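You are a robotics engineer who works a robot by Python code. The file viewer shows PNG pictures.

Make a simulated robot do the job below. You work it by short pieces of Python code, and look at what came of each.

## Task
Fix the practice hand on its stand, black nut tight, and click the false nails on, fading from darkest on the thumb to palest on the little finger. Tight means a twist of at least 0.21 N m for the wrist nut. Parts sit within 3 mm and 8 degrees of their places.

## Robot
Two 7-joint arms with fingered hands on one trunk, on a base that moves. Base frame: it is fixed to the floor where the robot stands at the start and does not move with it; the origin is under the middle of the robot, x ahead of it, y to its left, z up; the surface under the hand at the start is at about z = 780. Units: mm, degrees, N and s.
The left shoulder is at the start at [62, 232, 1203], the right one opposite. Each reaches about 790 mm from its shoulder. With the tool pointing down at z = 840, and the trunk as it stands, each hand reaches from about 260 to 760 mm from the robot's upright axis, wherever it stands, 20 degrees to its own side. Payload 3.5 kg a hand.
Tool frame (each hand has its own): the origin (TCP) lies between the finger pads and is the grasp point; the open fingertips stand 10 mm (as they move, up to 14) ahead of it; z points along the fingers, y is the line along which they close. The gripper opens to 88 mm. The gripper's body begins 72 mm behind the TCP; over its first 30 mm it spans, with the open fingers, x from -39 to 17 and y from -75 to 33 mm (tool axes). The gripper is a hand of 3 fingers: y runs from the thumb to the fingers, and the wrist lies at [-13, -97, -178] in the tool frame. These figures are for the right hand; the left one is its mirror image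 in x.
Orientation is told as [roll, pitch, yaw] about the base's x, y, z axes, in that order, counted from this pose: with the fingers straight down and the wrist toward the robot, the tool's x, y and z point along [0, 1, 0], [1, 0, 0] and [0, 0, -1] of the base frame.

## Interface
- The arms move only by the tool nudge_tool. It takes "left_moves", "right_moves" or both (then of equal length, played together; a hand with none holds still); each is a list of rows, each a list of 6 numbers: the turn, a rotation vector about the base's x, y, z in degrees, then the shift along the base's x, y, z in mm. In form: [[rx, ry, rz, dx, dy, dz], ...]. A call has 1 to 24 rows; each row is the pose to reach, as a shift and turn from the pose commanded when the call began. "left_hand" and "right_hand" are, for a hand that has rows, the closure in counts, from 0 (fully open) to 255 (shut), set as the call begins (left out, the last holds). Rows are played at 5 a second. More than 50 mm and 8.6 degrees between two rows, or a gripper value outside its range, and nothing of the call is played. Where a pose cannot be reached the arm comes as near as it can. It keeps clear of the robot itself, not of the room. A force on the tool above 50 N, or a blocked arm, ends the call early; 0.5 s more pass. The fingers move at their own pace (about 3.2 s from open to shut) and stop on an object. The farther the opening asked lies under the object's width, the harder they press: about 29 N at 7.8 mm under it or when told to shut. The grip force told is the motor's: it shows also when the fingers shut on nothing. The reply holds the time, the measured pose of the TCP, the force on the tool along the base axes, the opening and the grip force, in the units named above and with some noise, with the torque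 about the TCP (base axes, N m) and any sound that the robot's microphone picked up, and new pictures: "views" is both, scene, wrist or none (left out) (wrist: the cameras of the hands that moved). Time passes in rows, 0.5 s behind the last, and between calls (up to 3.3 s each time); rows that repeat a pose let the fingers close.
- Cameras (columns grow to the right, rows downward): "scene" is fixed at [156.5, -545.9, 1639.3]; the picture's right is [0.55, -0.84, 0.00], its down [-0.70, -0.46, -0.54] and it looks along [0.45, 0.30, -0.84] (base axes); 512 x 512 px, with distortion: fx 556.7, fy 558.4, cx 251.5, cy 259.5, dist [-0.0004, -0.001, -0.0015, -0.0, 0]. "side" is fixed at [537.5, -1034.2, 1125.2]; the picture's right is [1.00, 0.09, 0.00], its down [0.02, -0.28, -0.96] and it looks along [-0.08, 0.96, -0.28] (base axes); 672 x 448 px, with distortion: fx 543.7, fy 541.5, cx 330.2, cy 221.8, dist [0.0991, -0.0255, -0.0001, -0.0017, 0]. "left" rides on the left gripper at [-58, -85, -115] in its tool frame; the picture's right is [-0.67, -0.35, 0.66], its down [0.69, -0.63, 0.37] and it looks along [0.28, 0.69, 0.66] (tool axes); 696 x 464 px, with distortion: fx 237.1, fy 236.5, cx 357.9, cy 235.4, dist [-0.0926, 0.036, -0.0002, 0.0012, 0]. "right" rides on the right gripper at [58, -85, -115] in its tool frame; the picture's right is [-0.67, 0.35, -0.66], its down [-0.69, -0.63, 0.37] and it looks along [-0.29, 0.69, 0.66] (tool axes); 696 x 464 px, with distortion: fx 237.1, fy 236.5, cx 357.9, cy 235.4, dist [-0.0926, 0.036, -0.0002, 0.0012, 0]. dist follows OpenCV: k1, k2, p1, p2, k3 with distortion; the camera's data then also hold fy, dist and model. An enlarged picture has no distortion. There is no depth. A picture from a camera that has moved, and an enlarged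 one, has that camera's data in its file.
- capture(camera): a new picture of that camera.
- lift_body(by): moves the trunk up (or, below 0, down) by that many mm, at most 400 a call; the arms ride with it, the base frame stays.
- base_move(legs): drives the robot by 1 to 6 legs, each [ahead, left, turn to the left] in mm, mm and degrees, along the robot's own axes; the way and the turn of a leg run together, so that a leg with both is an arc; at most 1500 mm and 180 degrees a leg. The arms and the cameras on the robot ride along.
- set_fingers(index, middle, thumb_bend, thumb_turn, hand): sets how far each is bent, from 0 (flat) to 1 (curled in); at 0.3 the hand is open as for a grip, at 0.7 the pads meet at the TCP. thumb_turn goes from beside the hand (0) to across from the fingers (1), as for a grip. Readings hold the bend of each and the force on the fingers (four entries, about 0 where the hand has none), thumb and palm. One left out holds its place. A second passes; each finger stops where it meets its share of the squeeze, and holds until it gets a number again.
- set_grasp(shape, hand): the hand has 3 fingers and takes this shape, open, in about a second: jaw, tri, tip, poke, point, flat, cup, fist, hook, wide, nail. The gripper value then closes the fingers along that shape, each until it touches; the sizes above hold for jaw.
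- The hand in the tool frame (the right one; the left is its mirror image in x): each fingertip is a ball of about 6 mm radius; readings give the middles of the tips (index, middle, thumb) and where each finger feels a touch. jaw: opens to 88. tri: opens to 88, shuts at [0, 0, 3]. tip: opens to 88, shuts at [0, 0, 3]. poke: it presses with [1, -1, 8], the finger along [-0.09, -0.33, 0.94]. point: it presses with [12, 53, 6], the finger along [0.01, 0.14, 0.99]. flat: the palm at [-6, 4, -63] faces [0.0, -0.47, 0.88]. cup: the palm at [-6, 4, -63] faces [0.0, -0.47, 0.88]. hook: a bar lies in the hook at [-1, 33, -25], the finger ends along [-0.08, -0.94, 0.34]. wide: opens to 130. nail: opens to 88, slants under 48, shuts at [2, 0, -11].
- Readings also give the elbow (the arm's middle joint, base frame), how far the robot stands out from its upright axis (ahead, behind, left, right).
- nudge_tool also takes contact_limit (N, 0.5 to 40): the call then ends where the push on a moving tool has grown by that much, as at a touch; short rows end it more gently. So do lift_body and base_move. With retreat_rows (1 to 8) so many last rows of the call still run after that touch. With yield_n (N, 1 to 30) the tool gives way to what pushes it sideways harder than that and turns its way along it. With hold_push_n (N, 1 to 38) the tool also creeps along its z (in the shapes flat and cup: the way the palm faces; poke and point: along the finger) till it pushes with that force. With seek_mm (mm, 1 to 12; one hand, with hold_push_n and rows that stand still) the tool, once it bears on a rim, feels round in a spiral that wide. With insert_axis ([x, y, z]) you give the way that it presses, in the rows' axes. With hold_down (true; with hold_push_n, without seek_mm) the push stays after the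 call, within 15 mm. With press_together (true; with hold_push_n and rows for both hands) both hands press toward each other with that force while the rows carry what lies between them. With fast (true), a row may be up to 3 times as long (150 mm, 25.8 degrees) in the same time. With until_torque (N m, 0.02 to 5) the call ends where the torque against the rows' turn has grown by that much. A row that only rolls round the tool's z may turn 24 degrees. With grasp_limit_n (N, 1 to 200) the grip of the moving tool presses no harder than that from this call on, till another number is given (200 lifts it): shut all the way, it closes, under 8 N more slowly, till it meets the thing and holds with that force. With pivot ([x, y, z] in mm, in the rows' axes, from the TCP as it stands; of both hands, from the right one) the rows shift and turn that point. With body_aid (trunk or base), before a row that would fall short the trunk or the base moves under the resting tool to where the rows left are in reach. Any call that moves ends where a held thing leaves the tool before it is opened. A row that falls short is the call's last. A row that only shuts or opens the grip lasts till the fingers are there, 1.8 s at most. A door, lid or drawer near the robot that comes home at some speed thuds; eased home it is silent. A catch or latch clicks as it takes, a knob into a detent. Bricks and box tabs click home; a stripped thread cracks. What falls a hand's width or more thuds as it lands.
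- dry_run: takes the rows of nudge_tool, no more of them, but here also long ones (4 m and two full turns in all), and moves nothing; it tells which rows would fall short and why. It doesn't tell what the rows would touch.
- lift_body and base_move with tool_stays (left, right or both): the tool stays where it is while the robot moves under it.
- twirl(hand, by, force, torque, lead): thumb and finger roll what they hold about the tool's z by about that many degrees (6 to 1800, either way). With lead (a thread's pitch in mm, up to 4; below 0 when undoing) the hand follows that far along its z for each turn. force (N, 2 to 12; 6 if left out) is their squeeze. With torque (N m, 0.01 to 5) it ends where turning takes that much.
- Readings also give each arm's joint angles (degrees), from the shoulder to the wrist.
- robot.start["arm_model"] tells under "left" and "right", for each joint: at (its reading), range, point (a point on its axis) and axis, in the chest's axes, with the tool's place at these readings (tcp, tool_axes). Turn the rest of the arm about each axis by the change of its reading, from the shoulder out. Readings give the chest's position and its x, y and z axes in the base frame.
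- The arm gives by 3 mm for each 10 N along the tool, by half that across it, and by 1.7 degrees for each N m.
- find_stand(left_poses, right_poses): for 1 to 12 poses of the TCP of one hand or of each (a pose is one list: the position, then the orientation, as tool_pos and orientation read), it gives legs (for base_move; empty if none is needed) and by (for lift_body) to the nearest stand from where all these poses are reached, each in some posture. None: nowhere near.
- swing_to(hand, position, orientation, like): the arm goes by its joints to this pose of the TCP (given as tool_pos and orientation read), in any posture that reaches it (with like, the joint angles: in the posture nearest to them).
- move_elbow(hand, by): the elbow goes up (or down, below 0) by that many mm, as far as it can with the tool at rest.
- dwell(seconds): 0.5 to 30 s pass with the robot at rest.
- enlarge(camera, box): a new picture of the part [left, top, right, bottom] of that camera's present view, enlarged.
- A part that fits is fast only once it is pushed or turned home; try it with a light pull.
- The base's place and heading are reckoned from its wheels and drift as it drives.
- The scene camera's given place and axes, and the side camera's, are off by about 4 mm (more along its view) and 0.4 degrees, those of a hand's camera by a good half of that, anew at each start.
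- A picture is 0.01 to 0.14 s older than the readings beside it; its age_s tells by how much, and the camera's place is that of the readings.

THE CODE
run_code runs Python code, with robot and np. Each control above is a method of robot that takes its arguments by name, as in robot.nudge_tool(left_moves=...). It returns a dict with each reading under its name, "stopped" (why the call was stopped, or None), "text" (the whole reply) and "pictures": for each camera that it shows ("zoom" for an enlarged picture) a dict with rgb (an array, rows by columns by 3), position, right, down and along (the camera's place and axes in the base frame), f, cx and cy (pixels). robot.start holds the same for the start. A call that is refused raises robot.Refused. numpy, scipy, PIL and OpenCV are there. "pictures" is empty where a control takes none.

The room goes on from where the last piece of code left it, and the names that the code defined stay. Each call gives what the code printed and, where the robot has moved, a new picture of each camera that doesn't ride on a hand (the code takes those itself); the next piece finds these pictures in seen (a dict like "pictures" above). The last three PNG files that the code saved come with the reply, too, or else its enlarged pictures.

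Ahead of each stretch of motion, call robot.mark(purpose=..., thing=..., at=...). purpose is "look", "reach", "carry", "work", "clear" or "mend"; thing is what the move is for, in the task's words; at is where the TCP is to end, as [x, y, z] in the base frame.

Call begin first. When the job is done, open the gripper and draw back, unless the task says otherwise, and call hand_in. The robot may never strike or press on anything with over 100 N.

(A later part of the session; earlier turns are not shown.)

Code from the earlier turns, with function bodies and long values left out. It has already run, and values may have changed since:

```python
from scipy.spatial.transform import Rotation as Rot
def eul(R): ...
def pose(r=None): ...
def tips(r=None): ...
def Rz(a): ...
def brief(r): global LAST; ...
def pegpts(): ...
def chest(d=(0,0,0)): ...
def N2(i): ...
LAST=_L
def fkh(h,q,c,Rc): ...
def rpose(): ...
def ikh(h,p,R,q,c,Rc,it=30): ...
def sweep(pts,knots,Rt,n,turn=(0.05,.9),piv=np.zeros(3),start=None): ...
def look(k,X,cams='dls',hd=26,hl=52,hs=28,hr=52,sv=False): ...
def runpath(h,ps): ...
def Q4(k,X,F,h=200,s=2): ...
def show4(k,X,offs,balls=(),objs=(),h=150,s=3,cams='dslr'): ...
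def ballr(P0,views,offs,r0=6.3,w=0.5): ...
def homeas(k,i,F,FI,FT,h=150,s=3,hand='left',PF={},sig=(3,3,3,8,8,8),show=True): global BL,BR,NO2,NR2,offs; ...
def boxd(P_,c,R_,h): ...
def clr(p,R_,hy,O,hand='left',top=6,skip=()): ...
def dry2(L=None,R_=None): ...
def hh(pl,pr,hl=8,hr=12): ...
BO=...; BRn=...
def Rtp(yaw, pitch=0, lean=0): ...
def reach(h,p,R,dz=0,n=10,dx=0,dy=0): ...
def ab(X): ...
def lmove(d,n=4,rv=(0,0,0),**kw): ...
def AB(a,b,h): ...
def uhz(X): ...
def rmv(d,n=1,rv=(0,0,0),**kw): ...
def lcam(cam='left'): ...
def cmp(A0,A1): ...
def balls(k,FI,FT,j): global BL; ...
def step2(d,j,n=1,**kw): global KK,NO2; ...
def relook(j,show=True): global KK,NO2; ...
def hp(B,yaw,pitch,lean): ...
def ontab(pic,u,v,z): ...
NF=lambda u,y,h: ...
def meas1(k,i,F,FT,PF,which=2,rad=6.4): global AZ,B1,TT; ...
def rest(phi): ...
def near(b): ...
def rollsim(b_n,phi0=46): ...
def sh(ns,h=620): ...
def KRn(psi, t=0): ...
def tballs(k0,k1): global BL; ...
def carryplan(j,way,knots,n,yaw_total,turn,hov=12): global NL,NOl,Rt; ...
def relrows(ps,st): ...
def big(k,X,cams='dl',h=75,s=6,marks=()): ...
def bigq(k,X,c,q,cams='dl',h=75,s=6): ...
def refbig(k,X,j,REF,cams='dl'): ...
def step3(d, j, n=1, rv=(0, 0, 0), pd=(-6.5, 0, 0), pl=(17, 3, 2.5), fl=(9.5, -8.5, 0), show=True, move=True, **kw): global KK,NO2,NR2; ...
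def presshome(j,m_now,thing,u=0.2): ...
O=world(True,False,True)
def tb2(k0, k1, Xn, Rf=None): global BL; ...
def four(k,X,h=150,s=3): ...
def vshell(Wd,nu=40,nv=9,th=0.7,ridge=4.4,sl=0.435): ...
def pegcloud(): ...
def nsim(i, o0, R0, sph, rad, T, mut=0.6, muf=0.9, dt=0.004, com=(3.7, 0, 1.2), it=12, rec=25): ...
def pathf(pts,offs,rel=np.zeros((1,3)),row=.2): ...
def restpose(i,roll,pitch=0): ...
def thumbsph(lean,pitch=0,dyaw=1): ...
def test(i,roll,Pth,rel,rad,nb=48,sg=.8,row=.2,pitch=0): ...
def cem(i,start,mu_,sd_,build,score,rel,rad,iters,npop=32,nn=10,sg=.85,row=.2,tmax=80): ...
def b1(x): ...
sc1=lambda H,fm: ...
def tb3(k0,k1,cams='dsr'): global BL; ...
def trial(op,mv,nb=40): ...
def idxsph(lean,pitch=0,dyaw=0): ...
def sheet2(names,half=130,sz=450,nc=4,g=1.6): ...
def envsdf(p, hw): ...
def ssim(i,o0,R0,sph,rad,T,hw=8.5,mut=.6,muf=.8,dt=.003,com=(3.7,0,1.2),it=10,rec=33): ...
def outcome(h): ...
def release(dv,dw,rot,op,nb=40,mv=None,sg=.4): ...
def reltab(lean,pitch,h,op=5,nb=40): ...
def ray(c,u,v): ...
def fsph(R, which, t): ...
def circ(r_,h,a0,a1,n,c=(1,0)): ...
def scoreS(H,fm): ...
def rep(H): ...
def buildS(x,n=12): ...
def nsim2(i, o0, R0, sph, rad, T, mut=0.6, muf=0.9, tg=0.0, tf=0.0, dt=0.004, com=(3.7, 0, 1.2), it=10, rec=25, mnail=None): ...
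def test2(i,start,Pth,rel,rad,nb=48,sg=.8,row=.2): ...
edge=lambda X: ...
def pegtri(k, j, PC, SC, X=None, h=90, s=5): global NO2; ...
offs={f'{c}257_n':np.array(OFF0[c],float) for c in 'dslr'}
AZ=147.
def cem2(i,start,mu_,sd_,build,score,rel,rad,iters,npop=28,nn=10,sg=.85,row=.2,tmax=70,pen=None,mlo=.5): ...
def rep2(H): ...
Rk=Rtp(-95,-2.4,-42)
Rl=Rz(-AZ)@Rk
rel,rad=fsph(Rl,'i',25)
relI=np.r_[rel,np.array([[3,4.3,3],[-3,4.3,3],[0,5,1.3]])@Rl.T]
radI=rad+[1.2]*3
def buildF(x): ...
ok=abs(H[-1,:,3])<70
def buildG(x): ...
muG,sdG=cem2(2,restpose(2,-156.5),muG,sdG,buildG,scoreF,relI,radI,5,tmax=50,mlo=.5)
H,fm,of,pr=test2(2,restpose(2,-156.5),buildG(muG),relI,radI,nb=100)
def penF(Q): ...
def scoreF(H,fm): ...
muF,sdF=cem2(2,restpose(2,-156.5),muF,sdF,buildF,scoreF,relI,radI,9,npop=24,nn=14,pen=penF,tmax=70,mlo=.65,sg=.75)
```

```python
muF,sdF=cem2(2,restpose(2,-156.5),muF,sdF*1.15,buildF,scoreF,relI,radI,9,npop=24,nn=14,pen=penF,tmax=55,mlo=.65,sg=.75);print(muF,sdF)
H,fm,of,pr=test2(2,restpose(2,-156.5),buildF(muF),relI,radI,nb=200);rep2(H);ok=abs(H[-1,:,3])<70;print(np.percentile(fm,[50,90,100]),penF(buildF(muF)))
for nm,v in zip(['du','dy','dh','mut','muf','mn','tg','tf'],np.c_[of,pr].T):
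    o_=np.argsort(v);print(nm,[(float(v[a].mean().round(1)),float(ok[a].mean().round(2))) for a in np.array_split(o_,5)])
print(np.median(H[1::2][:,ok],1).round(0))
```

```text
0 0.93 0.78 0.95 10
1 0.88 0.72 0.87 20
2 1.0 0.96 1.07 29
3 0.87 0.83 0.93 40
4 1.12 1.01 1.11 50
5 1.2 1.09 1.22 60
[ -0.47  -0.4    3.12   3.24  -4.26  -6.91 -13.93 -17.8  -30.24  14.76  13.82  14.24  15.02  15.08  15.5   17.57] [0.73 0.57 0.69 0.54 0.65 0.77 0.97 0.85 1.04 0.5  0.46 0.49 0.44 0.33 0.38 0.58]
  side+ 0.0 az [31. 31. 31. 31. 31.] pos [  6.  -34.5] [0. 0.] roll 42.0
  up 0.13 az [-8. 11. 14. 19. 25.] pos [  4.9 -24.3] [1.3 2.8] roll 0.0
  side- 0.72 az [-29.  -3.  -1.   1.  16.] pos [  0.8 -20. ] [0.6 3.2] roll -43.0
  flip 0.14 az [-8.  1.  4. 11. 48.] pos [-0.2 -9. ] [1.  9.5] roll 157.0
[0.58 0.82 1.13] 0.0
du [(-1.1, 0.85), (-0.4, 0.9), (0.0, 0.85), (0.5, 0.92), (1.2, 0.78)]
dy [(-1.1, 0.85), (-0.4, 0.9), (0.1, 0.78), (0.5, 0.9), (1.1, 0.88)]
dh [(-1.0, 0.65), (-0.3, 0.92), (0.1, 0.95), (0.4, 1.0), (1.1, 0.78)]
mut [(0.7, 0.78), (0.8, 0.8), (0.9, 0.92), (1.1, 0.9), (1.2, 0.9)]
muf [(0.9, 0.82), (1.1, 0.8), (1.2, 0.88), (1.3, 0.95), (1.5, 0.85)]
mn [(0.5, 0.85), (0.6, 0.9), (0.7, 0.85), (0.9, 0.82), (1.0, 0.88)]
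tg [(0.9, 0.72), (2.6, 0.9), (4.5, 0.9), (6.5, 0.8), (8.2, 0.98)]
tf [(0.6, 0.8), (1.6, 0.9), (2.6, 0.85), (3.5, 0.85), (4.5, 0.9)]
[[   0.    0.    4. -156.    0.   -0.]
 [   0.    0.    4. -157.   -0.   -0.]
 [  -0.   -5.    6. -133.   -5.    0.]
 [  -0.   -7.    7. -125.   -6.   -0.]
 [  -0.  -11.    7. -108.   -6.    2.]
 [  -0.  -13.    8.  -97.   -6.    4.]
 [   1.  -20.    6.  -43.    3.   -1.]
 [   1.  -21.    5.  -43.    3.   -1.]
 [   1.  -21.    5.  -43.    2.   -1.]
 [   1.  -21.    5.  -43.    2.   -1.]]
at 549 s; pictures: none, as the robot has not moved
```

```python
muF[8]=-26;muF[15]=17;PF_=buildF(muF);ib=np.array([0,18.5,5.2])
for yw in (-95,-91,-87):
    Rk=Rtp(yw,-2.4,-42);print(yw,min(clr(NF(*q)-Rk@ib,Rk,19,O,top=1,skip=('tray','brown','post3','table','post4')) for q in PF_),min(clr(NF(*q)-Rk@ib,Rk,19,O,top=1,skip=('tray','brown','table','post3')) for q in PF_))
Rk=Rtp(-91,-2.4,-42);p,R=pose(LAST);b0=p+R@ib;hov=NF(-.5,2.5,23)
ps=sweep([b0+[0,0,22],np.array([520,-280,895]),np.array([572,-420,880]),hov+[-4,10,22],hov],[0,.13,.36,.64,.88,1],Rk,17,turn=(.15,.85),piv=ib,start=(p,R))
for p_,R_ in ps: print((p_+R_@ib).round(0),clr(p_,R_,19,O,top=2))
print(runpath('left',ps));print(runpath('left',ps+[(NF(*q)-Rk@ib,Rk) for q in PF_]));print(dry2(ps+[(NF(*q)-Rk@ib,Rk) for q in PF_[1::2]]),min(hh(ps,[rpose()]*len(ps),19)),max(np.linalg.norm(a[0]-b[0]) for a,b in zip([(p,R)]+ps,ps)))
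Rl=Rz(-AZ)@Rk;rel,rad=fsph(Rl,'i',23);relI=np.r_[rel,np.array([[3,4.3,3],[-3,4.3,3],[0,5,1.3]])@Rl.T]
H,fm,of,pr=test2(2,restpose(2,-156.5),PF_,relI,radI,nb=150);rep2(H)
```

```text
-95 [(11.3, 'cam', 'f0')] [(11.3, 'cam', 'f0')]
-91 [(18.8, 'ij2', 'post2')] [(15.3, 'inail', 'post4')]
-87 [(19.3, 'ij2', 'post2')] [(15.2, 'inail', 'post4')]
[ 490. -208.  857.] [(6.3, 'inail', 'f3'), (6.8, 'i0', 'f3')]
[ 490. -208.  864.] [(12.3, 't0', 'white'), (13.0, 'inail', 'f3')]
[ 490. -208.  872.] [(18.9, 't0', 'white'), (19.5, 'inail', 'pink')]
[ 491. -211.  879.] [(25.0, 't0', 'white'), (25.8, 'tnail', 'white')]
[ 499. -228.  887.] [(25.2, 'inail', 'phand'), (25.3, 'tnail', 'phand')]
[ 510. -256.  893.] [(28.5, 'tnail', 'phand'), (29.2, 'inail', 'phand')]
[ 523. -288.  895.] [(30.2, 'tnail', 'phand'), (30.8, 'inail', 'phand')]
[ 538. -328.  893.] [(27.8, 'tnail', 'phand'), (30.0, 't0', 'phand')]
[ 554. -373.  888.] [(31.1, 'tnail', 'phand'), (33.9, 't0', 'phand')]
[ 569. -412.  882.] [(48.5, 'tnail', 'f0'), (49.8, 't0', 'f0')]
[ 581. -442.  872.] [(66.6, 'tj', 'f0'), (69.2, 't1', 'f0')]
[ 593. -467.  856.] [(55.8, 'inail', 'brown'), (57.6, 'i0', 'brown')]
[ 601. -485.  840.] [(38.3, 'inail', 'brown'), (39.1, 'i0', 'brown')]
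[ 605. -494.  828.] [(25.7, 'inail', 'post3'), (26.2, 'inail', 'brown')]
[ 607. -499.  819.] [(16.5, 'inail', 'post3'), (17.2, 'inail', 'brown')]
[ 608. -502.  812.] [(10.8, 'inail', 'brown'), (10.9, 'inail', 'post3')]
[ 609. -503.  808.] [(6.9, 'inail', 'brown'), (7.6, 'i0', 'brown')]
err 8 minmg 1 endmg 1 zw 948 q [  45.   13.  -49.   63. -163.   33.  136.] elb [ 351. -140. 1008.] wr [ 505. -376.  948.]
err 8 minmg 1 endmg 1 zw 939 q [  42.   14.  -43.   64. -163.   34.  129.] elb [ 343. -129.  999.] wr [ 514. -354.  947.]
every row is in reach 99 47.52560226192878
  up 0.05 az [13. 15. 17. 19. 21.] pos [  5.2 -26.5] [0.7 2. ] roll 0.0
  side- 0.79 az [-21.  -3.  -1.   1.   8.] pos [  0.8 -18.9] [0.5 2.7] roll -43.0
  flip 0.16 az [-6.  2. 10. 19. 49.] pos [-0.6 -7.7] [1.6 7.1] roll 157.0
at 549 s; pictures: scene, side
```

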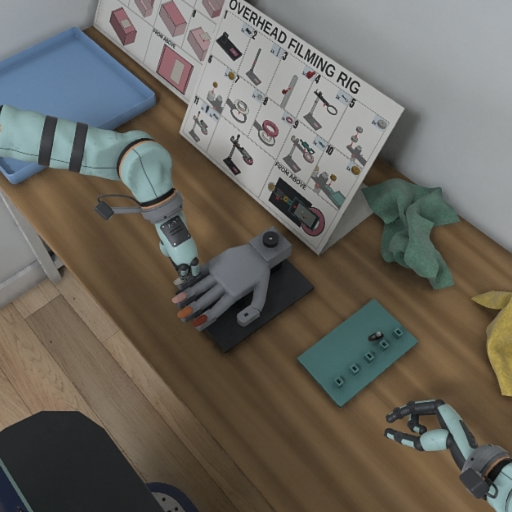

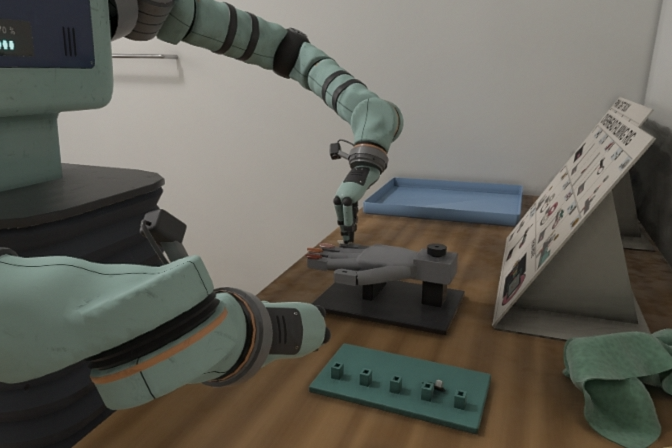

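```python
for yw in (-96,-92,-86):
  for ln in (-38,-30,-20,-12):
    Rk=Rtp(yw,-2.4,ln);ps=sweep([b0+[0,0,22],np.array([520,-280,895]),np.array([572,-420,880]),hov+[-4,10,22],hov],[0,.13,.36,.64,.88,1],Rk,17,turn=(.15,.85),piv=ib,start=(p,R))
    print(yw,ln,min(clr(NF(*q)-Rk@ib,Rk,19,O,top=1,skip=('tray','brown','post3','table','post4','post2')) for q in list(PF_)+[(28,-28,10)]),runpath('left',ps)[:85])
```

```text
-96 -38 [(0.1, 'cam', 'f0')] err 0 minmg 14 endmg 16 zw 955 q [  51.   17.  -58.   61. -148.   30.  134.] elb [ 37
-96 -30 [(10.3, 'cam', 'f0')] err 0 minmg 32 endmg 38 zw 968 q [  58.   19.  -67.   56. -126.   29.  129.] elb [ 39
-96 -20 [(25.6, 'cam', 'f0')] err 0 minmg 39 endmg 39 zw 980 q [  63.   16.  -67.   46. -103.   36.  111.] elb [ 40
-96 -12 [(37.3, 'cam', 'f0')] err 0 minmg 30 endmg 30 zw 985 q [ 66.  11. -65.  32. -92.  46.  96.] elb [ 399. -197
-92 -38 [(10.1, 'cam', 'f0')] err 0 minmg 4 endmg 6 zw 955 q [  48.   15.  -54.   62. -158.   33.  140.] elb [ 365.
-92 -30 [(16.3, 'cam', 'f0')] err 0 minmg 22 endmg 25 zw 968 q [  56.   18.  -63.   58. -139.   32.  138.] elb [ 38
-92 -20 [(28.9, 'cam', 'f0')] err 0 minmg 39 endmg 40 zw 980 q [  62.   17.  -68.   50. -111.   35.  123.] elb [ 40
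-92 -12 [(39.0, 'cam', 'f0')] err 0 minmg 36 endmg 36 zw 985 q [ 65.  13. -66.  38. -97.  43. 107.] elb [ 401. -185
-86 -38 [(25.8, 'cam', 'f0')] err 10 minmg 1 endmg 1 zw 959 q [  56.   18.  -67.   62. -163.   33.  163.] elb [ 387
-86 -30 [(28.1, 'cam', 'f0')] err 0 minmg 8 endmg 10 zw 968 q [  53.   16.  -58.   60. -154.   37.  148.] elb [ 379
-86 -20 [(36.3, 'cam', 'f0')] err 0 minmg 27 endmg 34 zw 980 q [  59.   16.  -64.   53. -128.   37.  138.] elb [ 39
-86 -12 [(43.8, 'cam', 'f0')] err 0 minmg 37 endmg 38 zw 985 q [  64.   15.  -67.   44. -106.   39.  124.] elb [ 40
at 549 s; pictures: none, as the robot has not moved
```

```python
Rk=Rtp(-96,-2.4,-12);Rl=Rz(-AZ)@Rk;rel,rad=fsph(Rl,'i',23);relI=np.r_[rel,np.array([[3,4.3,3],[-3,4.3,3],[0,5,1.3]])@Rl.T]
H,fm,of,pr=test2(2,restpose(2,-156.5),PF_,relI,radI,nb=120);rep2(H);print(penF(PF_))
muF,sdF=cem2(2,restpose(2,-156.5),muF,sdF*1.1,buildF,scoreF,relI,radI,9,npop=24,nn=14,pen=penF,tmax=55,mlo=.65,sg=.75);print(muF,sdF)
H,fm,of,pr=test2(2,restpose(2,-156.5),buildF(muF),relI,radI,nb=200);rep2(H);ok=abs(H[-1,:,3])<70;print(np.percentile(fm,[50,90,100]),penF(buildF(muF)))
for nm,v in zip(['du','dy','dh','mut'],np.c_[of,pr].T):
    o_=np.argsort(v);print(nm,[(float(v[a].mean().round(1)),float(ok[a].mean().round(2))) for a in np.array_split(o_,5)])
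```

```text
side- 0.28 az [-11.  -2.  -1.   0.   5.] pos [  1.1 -19.7] [0.4 2.1] roll -43.0
  flip 0.57 az [-8.  0.  2.  8. 40.] pos [ 0.3 -8.6] [1.  8.4] roll 157.0
0.0
0 0.4 0.39 0.47 12
1 0.57 0.46 0.6 22
2 0.37 0.35 0.46 33
3 0.69 0.47 0.72 45
4 0.44 0.44 0.55 56
[ -1.26  -0.4    2.31   2.89  -4.03  -7.17 -13.84 -18.86 -27.95  14.46  13.95  14.46  14.74  15.03  15.39  16.28] [0.88 0.61 0.49 0.6  0.48 0.65 0.76 0.82 0.79 0.53 0.52 0.47 0.48 0.36 0.34 0.63]
  side- 0.4 az [-39.  -2.   0.   1.   4.] pos [  1.4 -19.4] [0.5 2.5] roll -43.0
  flip 0.28 az [-9.  1.  7. 15. 63.] pos [  0.2 -14.9] [ 1.2 11.1] roll -121.0
[0.45 0.71 0.89] 0.0
du [(-1.1, 0.52), (-0.4, 0.38), (0.1, 0.4), (0.5, 0.4), (1.1, 0.32)]
dy [(-1.1, 0.4), (-0.3, 0.42), (0.1, 0.48), (0.5, 0.32), (1.2, 0.4)]
dh [(-1.2, 0.02), (-0.5, 0.2), (-0.1, 0.4), (0.4, 0.88), (1.1, 0.52)]
mut [(0.7, 0.32), (0.8, 0.35), (1.0, 0.5), (1.1, 0.38), (1.2, 0.48)]
at 549 s; pictures: none, as the robot has not moved
```

```python
def idx(yw,ln,pt=-2.4,t=23):
    Rl=Rz(-AZ)@Rtp(yw,pt,ln);rel,rad=fsph(Rl,'i',t);return np.r_[rel,np.array([[3,4.3,3],[-3,4.3,3],[0,5,1.3]])@Rl.T]
for yw,ln,pt in ((-96,-38,-2.4),(-93,-35,-2.4),(-92,-30,-2.4),(-86,-22,-2.4),(-93,-33,6),(-93,-33,-8),(-93,-15,12)):
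    H,fm,of,pr=test2(2,restpose(2,-156.5),PF_,idx(yw,ln,pt),radI,nb=120);relI=idx(yw,ln,pt);print(yw,ln,pt,penF(PF_));rep2(H)
```

```text
-96 -38 -2.4 0.0
  side- 0.66 az [-20.  -3.  -2.   1.   4.] pos [  0.8 -19.5] [0.6 2.6] roll -43.0
  flip 0.31 az [-6. -0.  5. 16. 33.] pos [-0.4 -9.4] [1.5 8.2] roll 157.0
-93 -35 -2.4 0.0
  side- 0.61 az [-29.  -5.  -2.   1.   4.] pos [  0.8 -19.7] [0.5 2.6] roll -43.0
  flip 0.32 az [-10.  -3.  -1.   4.  47.] pos [ 0.5 -5.2] [1.2 8.2] roll 157.0
-92 -30 -2.4 0.0
  side- 0.29 az [-14.  -5.  -1.   2.   5.] pos [  1.2 -19.8] [0.5 1.7] roll -43.0
  flip 0.62 az [-11.  -2.  -0.   5.  60.] pos [ 0.6 -5.1] [1.4 6.8] roll 157.0
-86 -22 -2.4 0.0
  side- 0.13 az [-15.   1.   2.   3.   7.] pos [  1.4 -19.6] [0.5 1.9] roll -43.0
  flip 0.68 az [-43.  -1.   1.   9.  58.] pos [ 0.1 -5.9] [1.8 8. ] roll 157.0
-93 -33 6 0.0
  up 0.02 az [ 6.  7.  7. 12. 16.] pos [  4.7 -27. ] [0.9 1.5] roll 0.0
  side- 0.48 az [-17.  -1.   1.   3.   9.] pos [  1.6 -19.5] [0.6 2.6] roll -43.0
  flip 0.42 az [-35.   5.  17.  46.  94.] pos [ -0.9 -17.2] [1.9 9.3] roll -107.0
-93 -33 -8 0.0
  side- 0.28 az [-19.  -5.  -4.  -1.   3.] pos [  0.7 -20.7] [0.5 2.3] roll -43.0
  flip 0.69 az [-15.  -5.  -3.   1.  39.] pos [ 0.8 -4.1] [1.5 6.5] roll 157.0
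-93 -15 12 0.0
  side- 0.02 az [6. 6. 6. 6. 6.] pos [  1.9 -17. ] [0.1 1.1] roll -43.0
  flip 0.71 az [ 1. 11. 19. 49. 81.] pos [ -0.8 -22.5] [0.9 4.3] roll -106.0
at 549 s; pictures: none, as the robot has not moved
```

```python
Rk=Rtp(-91,-2.4,-46);relI=idx(-91,-46);print(penF(PF_),min(clr(NF(*q)-Rk@ib,Rk,19,O,top=1,skip=('tray','brown','post3','table','post4')) for q in PF_))
H,fm,of,pr=test2(2,restpose(2,-156.5),PF_,relI,radI,nb=150);rep2(H)
c,Rc=chest();p,R=pose(LAST)
psA=sweep([p+[0,0,20],p+[6,-22,52]],[0,.4,1],Rtp(-106,-1,-6),5,turn=(.3,1),start=(p,R));q0=np.array(LAST['left_joint angles'])
for p_,R_ in psA: q0=ikh('left',p_,R_,q0,c,Rc)[0]
pB=hov+[-6,10,52]-Rk@ib;q1,e,_=ikh('left',pB,Rk,np.array([45,15,-50,62,15,-35,-45.]),c,Rc,100);print(q0.round(),q1.round(),e)
for t in np.linspace(0,1,11):
    f_=fkh('left',q0+(q1-q0)*t,c,Rc);print(f_[0].round(),np.round(eul(f_[1])),clr(f_[0],f_[1],19,O,top=1),hh([f_[:2]],[rpose()],19))
```

```text
0.0 [(16.9, 'ij2', 'post2')]
  up 0.03 az [ 5. 10. 16. 20. 20.] pos [  4.5 -25. ] [1.1 2.3] roll 0.0
  side- 0.67 az [-15.  -1.   1.   3.   7.] pos [  1.  -18.9] [0.4 2.5] roll -43.0
  flip 0.3 az [-3.  1.  8. 15. 43.] pos [-0.6 -5.9] [1.7 6.5] roll 157.0
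[ 49.  72. -63. 105. -86.  55. 100.] [ 38.  12. -38.  78.  27. -46. -28.] 0.005765785125224326
[ 502. -212.  910.] [   6.   -1. -106.] [(41.7, 'tnail', 'phand')] [325]
[ 517. -278.  925.] [  18.  -12. -112.] [(50.5, 'tnail', 'phand')] [269]
[ 536. -334.  947.] [  31.  -21. -116.] [(69.8, 'tnail', 'nut')] [226]
[ 560. -377.  970.] [  43.  -26. -118.] [(96.5, 'cam', 'phand')] [204]
[ 587. -406.  988.] [  54.  -30. -116.] [(85.7, 'cam', 'phand')] [201]
[ 614. -423.  994.] [  60.  -31. -111.] [(77.4, 'cam', 'phand')] [205]
[ 636. -433.  987.] [  62.  -30. -103.] [(70.7, 'cam', 'phand')] [204]
[ 648. -439.  966.] [ 60. -26. -95.] [(67.0, 'cam', 'phand')] [189]
[ 647. -446.  935.] [ 57. -19. -89.] [(60.6, 'cam', 'f0')] [165]
[ 631. -457.  899.] [ 52. -11. -88.] [(58.6, 'cam', 'f0')] [133]
[ 599. -474.  863.] [ 46.  -2. -91.] [(56.8, 'inail', 'post3')] [96]
at 549 s; pictures: none, as the robot has not moved
```

```python
Rk=Rtp(-93,-2.4,-44);pB=hov+[-6,10,52]-Rk@ib;q1,e,_=ikh('left',pB,Rk,np.array([45,15,-50,62,15,-35,-45.]),c,Rc,100)
robot.mark(purpose='clear',thing='white false nail',at=psA[-1][0].round(1).tolist())
r=robot.nudge_tool(left_moves=relrows(psA,(p,R)));brief(r)
robot.mark(purpose='mend',thing='brown false nail',at=(hov-Rk@ib).round(1).tolist())
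r=robot.swing_to(hand='left',position=pB.round(1).tolist(),orientation=np.round(eul(Rk),2).tolist(),like=q1.round(1).tolist());brief(r)
p,R=pose(LAST);ps=sweep([hov+[-1,2,16],hov],[0,.6,1],Rk,6,piv=ib,start=(p,R));print(runpath('left',ps),min(clr(p_,R_,19,O,top=1) for p_,R_ in ps))
if r['stopped'] is None and np.linalg.norm(p-pB)<8:
    r=robot.nudge_tool(left_moves=relrows(ps,(p,R)),left_hand=185,grasp_limit_n=6);brief(r);print(r['chest position'])
    NO=NF(2,0,10);look(258,NO,'dlsr',hd=34);four(258,NO)
```

```text
t: 550.6 | tool_pos: [502.8, -212.9, 908.5] | orientation: [6.1, -1.0, -106.2] | wrist_force: [-0.9, -0.8, 1.0] | ft_torque: [-0.02, 0.01, -0.02] | finger_gap: 0.1 | gripper_force: 2.8 | finger forces: [0.0, 0.0, 0.1, 0.0, 0.0, 0.0] | fingertips: [[-2.0, 1.2, 3.6], [7.9, -2.8, -40.1], [0.3, -6.4, 2.6]] | joint angles: [49.3, 72.2, -62.7, 105.3, -85.9, 54.8, 99.9]
t: 553.6 | tool_pos: [600.7, -473.7, 863.1] | orientation: [43.9, -2.3, -93.0] | wrist_force: [-0.2, 0.9, 0.3] | ft_torque: [0.01, -0.03, 0.01] | finger_gap: 0.1 | gripper_force: 3.4 | finger forces: [0.0, 0.1, 0.0, 0.0, 0.0, 0.1] | fingertips: [[-2.0, 1.2, 3.6], [8.8, -3.3, -41.1], [0.3, -6.4, 2.6]] | joint angles: [39.8, 14.5, -40.4, 78.4, 33.3, -46.5, -28.6]
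err 0 minmg 34 endmg 34 zw 944 q [ 42.  11. -43.  64.  30. -33. -33.] elb [ 335. -144.  995.] wr [ 497. -375.  944.] [(6.9, 'inail', 'brown')]
t: 555.3 | tool_pos: [604.7, -484.3, 812.1] | orientation: [44.2, -2.6, -93.0] | wrist_force: [-0.8, -0.1, -0.1] | ft_torque: [0.01, 0.02, -0.01] | finger_gap: 26.6 | gripper_force: 0.0 | finger forces: [0.0, 0.0, 0.0, 0.0, 0.0, 0.0] | fingertips: [[-0.9, 20.4, 5.0], [7.8, -3.3, -40.1], [0.1, -19.0, 1.5]] | joint angles: [40.8, 10.7, -43.1, 65.1, 29.2, -33.6, -32.8]
[29.5, -320.3, 1221.8]
at 555 s; pictures: scene, side, v450.png
```

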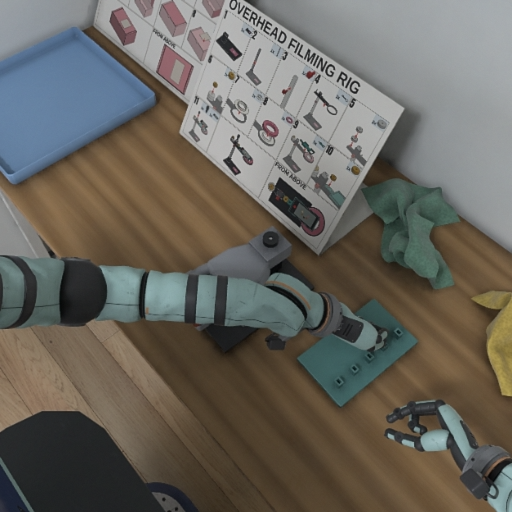

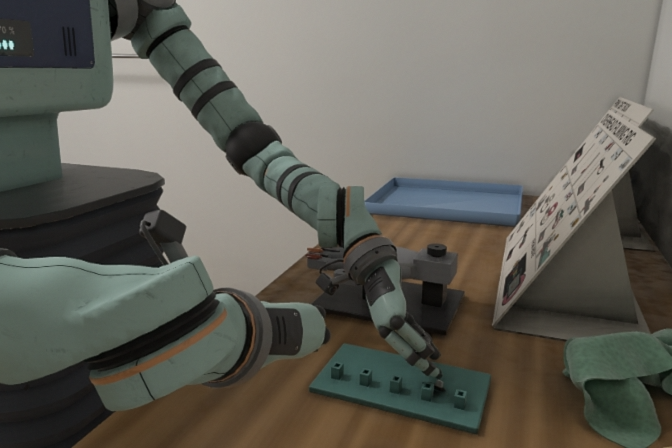

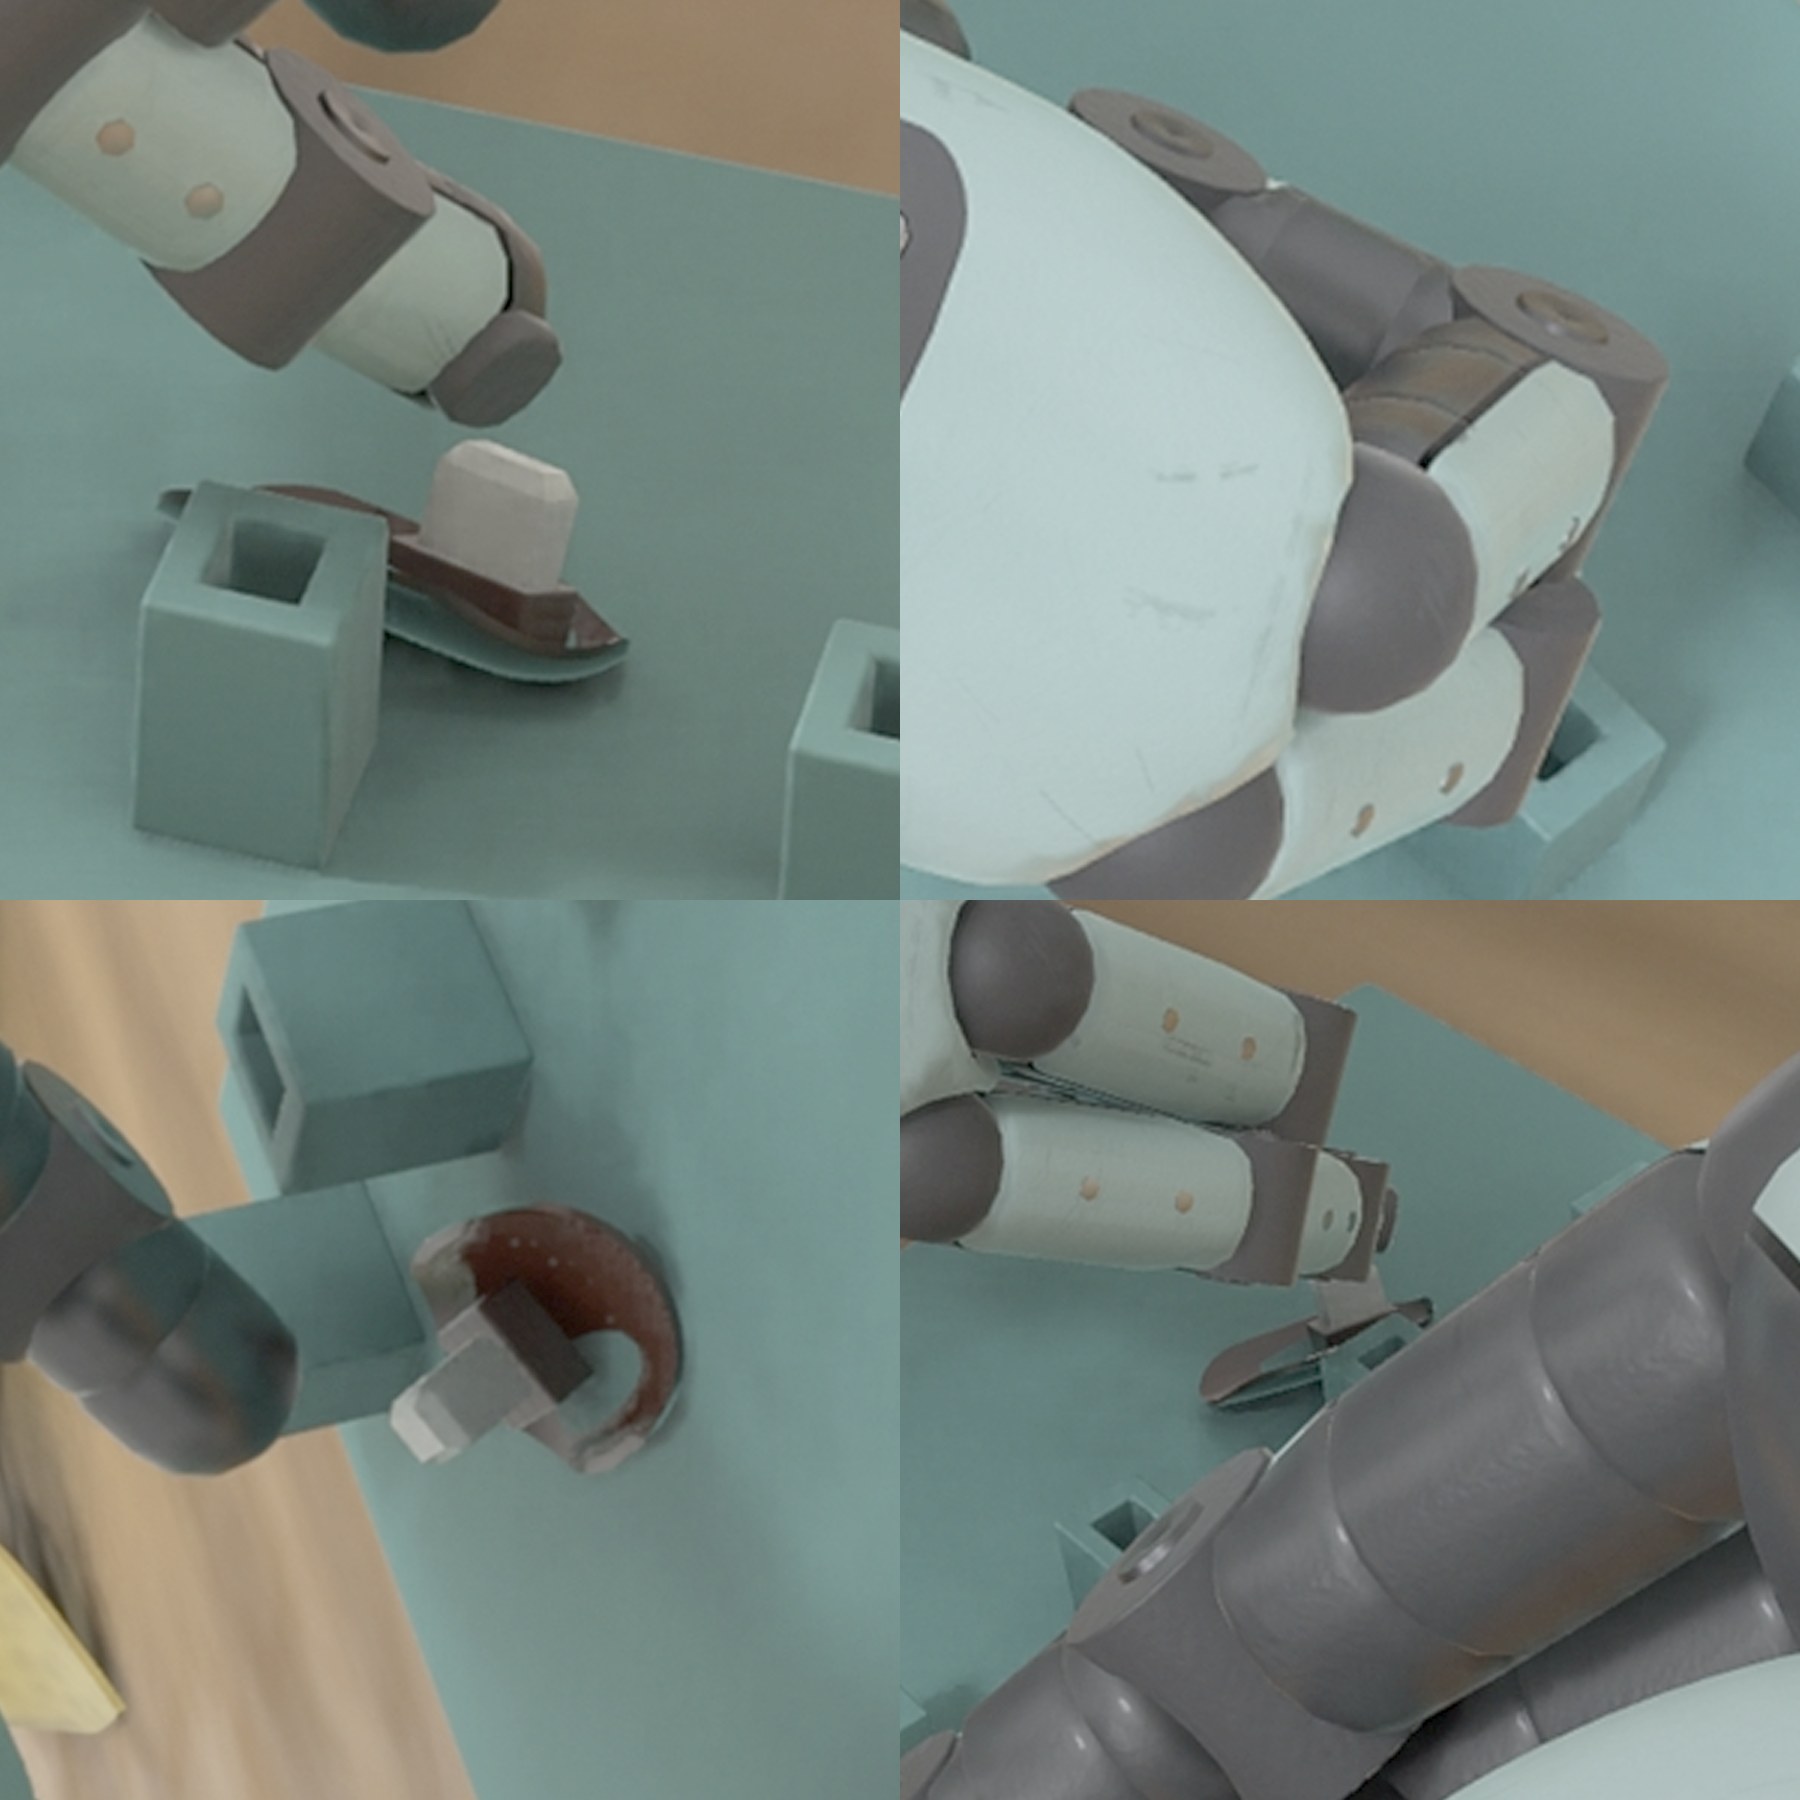

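```python
OFF0={'d':(0.8,0.9),'s':(3.4,-0.4),'l':(0,15),'r':(-7,-22)}
F={'d':[(157,500),(185,490),(300,485),(355,497),(410,519),(627,642),(610,668),(550,683),(480,670),(420,648)],'l':[(412,1262),(440,1228),(500,1207),(560,1203),(620,1230),(668,1295),(683,1360),(665,1420),(620,1465),(585,1472)]}
PF={'d':[(425,515),(440,462),(462,442),(485,439),(525,455),(565,472),(579,500),(571,545)],'l':[(425,1375),(391,1408),(393,1430),(420,1463),(447,1462),(485,1435)]}
FI={'d':[(500,205),(528,235),(545,268),(546,305),(410,400),(428,407)],'l':[(285,1335),(299,1375),(288,1420),(255,1460),(210,1475),(165,1466)]}
NO2,NR2=BO.copy(),BRn.copy()
homeas(258,2,F,None,None,PF=PF,sig=(.3,.3,.3,2,2,1),show=False)
b=ballr(tips()[0],Q4(258,NO,FI,150,3),offs,5.72,1.5);B1=b[0];print(b[1:],NO2,Rot.from_matrix(NR2).as_euler('xyz',degrees=True),(B1-NF(0,0,0))@Rz(AZ),(B1-NO2)@Rz(AZ),tips()[0],B1)
show4(258,NO,offs,[B1],[NO2+N2(2)@NR2.T,NO2+pegpts()@NR2.T],150,3,cams='dl')
relI=idx(-93,-44,-2.4,22);print(restpose(2,-156.5)[0])
muF=np.array([-0.47,-0.4,3.12,3.24,-4.26,-6.91,-13.93,-17.8,-27,14.76,13.82,14.24,15.02,15.08,15.5,17.])
muF,sdF=cem2(2,restpose(2,-156.5),muF,np.array([.7,.7]+[.7]*7+[.45]*7),buildF,scoreF,relI,radI,9,npop=24,nn=18,pen=penF,tmax=55,mlo=.65,sg=.75);print(muF,sdF)
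```

```text
nail [-0.1   0.08  0.03  2.48 -0.06  0.85] peg tip [-0.1   0.34 -5.96] cost 21.0 {'d258_n': [1.9, 1.3], 'l258_n': [-15.0, 11.9]}
nail in left tool [-12.93  15.41  19.91] [-131.88   26.09  -64.75]
nail in right tool [-54.65 184.87  67.62] [-36.89 120.04  89.55]
(np.float64(5.72), np.float64(0.39)) [ 609.73 -500.14  789.11] [-155.62   -0.68  146.2 ] [ 1.91  3.52 21.52] [ 1.91  3.52 17.61] [ 609.75 -504.4   806.87] [ 606.21 -502.06  806.72]
[0.   0.   4.04]
0 0.93 0.87 0.96 11
1 1.0 0.91 1.01 22
2 0.98 0.84 0.94 33
3 0.84 0.81 0.89 45
4 0.92 0.9 0.97 55
5 0.94 0.99 1.06 64
[ -0.75  -1.26   3.18   3.13  -3.12  -6.48 -14.04 -17.6  -28.11  15.1   13.79  13.81  15.42  15.61  15.89  17.52] [0.62 0.63 0.65 0.71 0.8  0.5  0.63 0.95 0.53 0.38 0.43 0.42 0.47 0.39 0.43 0.48]
at 555 s; pictures: v451.png
```

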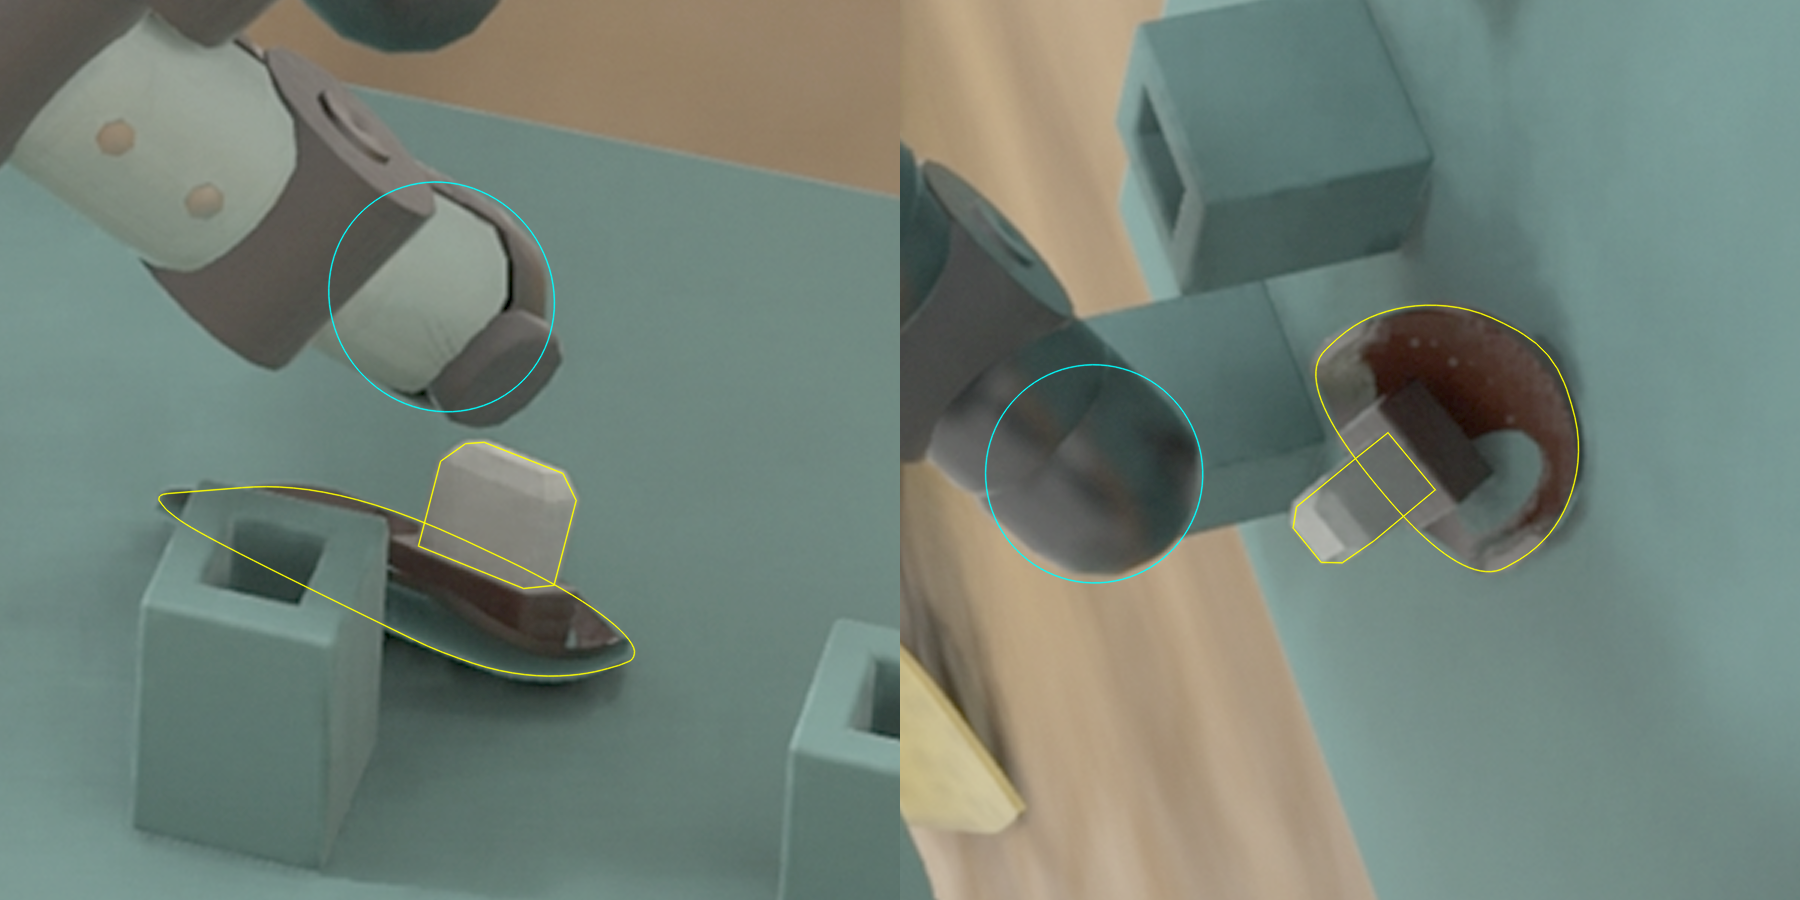

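```python
TT=NO2[2]-4.04;AZ=146.5
r=lmove(NF(-.8,3.7,14.8)-B1,3);print(r['chest position'])
look(259,NO,'dlsr',hd=34);four(259,NO)
```

```text
t: 556.1 | tool_pos: [607.3, -487.2, 805.6] | orientation: [44.2, -2.6, -92.9] | wrist_force: [-0.2, 0.4, -0.8] | ft_torque: [-0.01, -0.03, -0.01] | finger_gap: 26.6 | gripper_force: 0.0 | finger forces: [0.1, 0.1, 0.1, 0.0, 0.0, 0.0] | fingertips: [[-0.9, 20.4, 5.0], [7.8, -3.3, -40.1], [0.1, -19.0, 1.5]] | joint angles: [41.3, 10.2, -43.5, 62.9, 28.9, -31.6, -33.5]
[29.5, -320.3, 1221.8]
at 556 s; pictures: scene, side, v452.png
```

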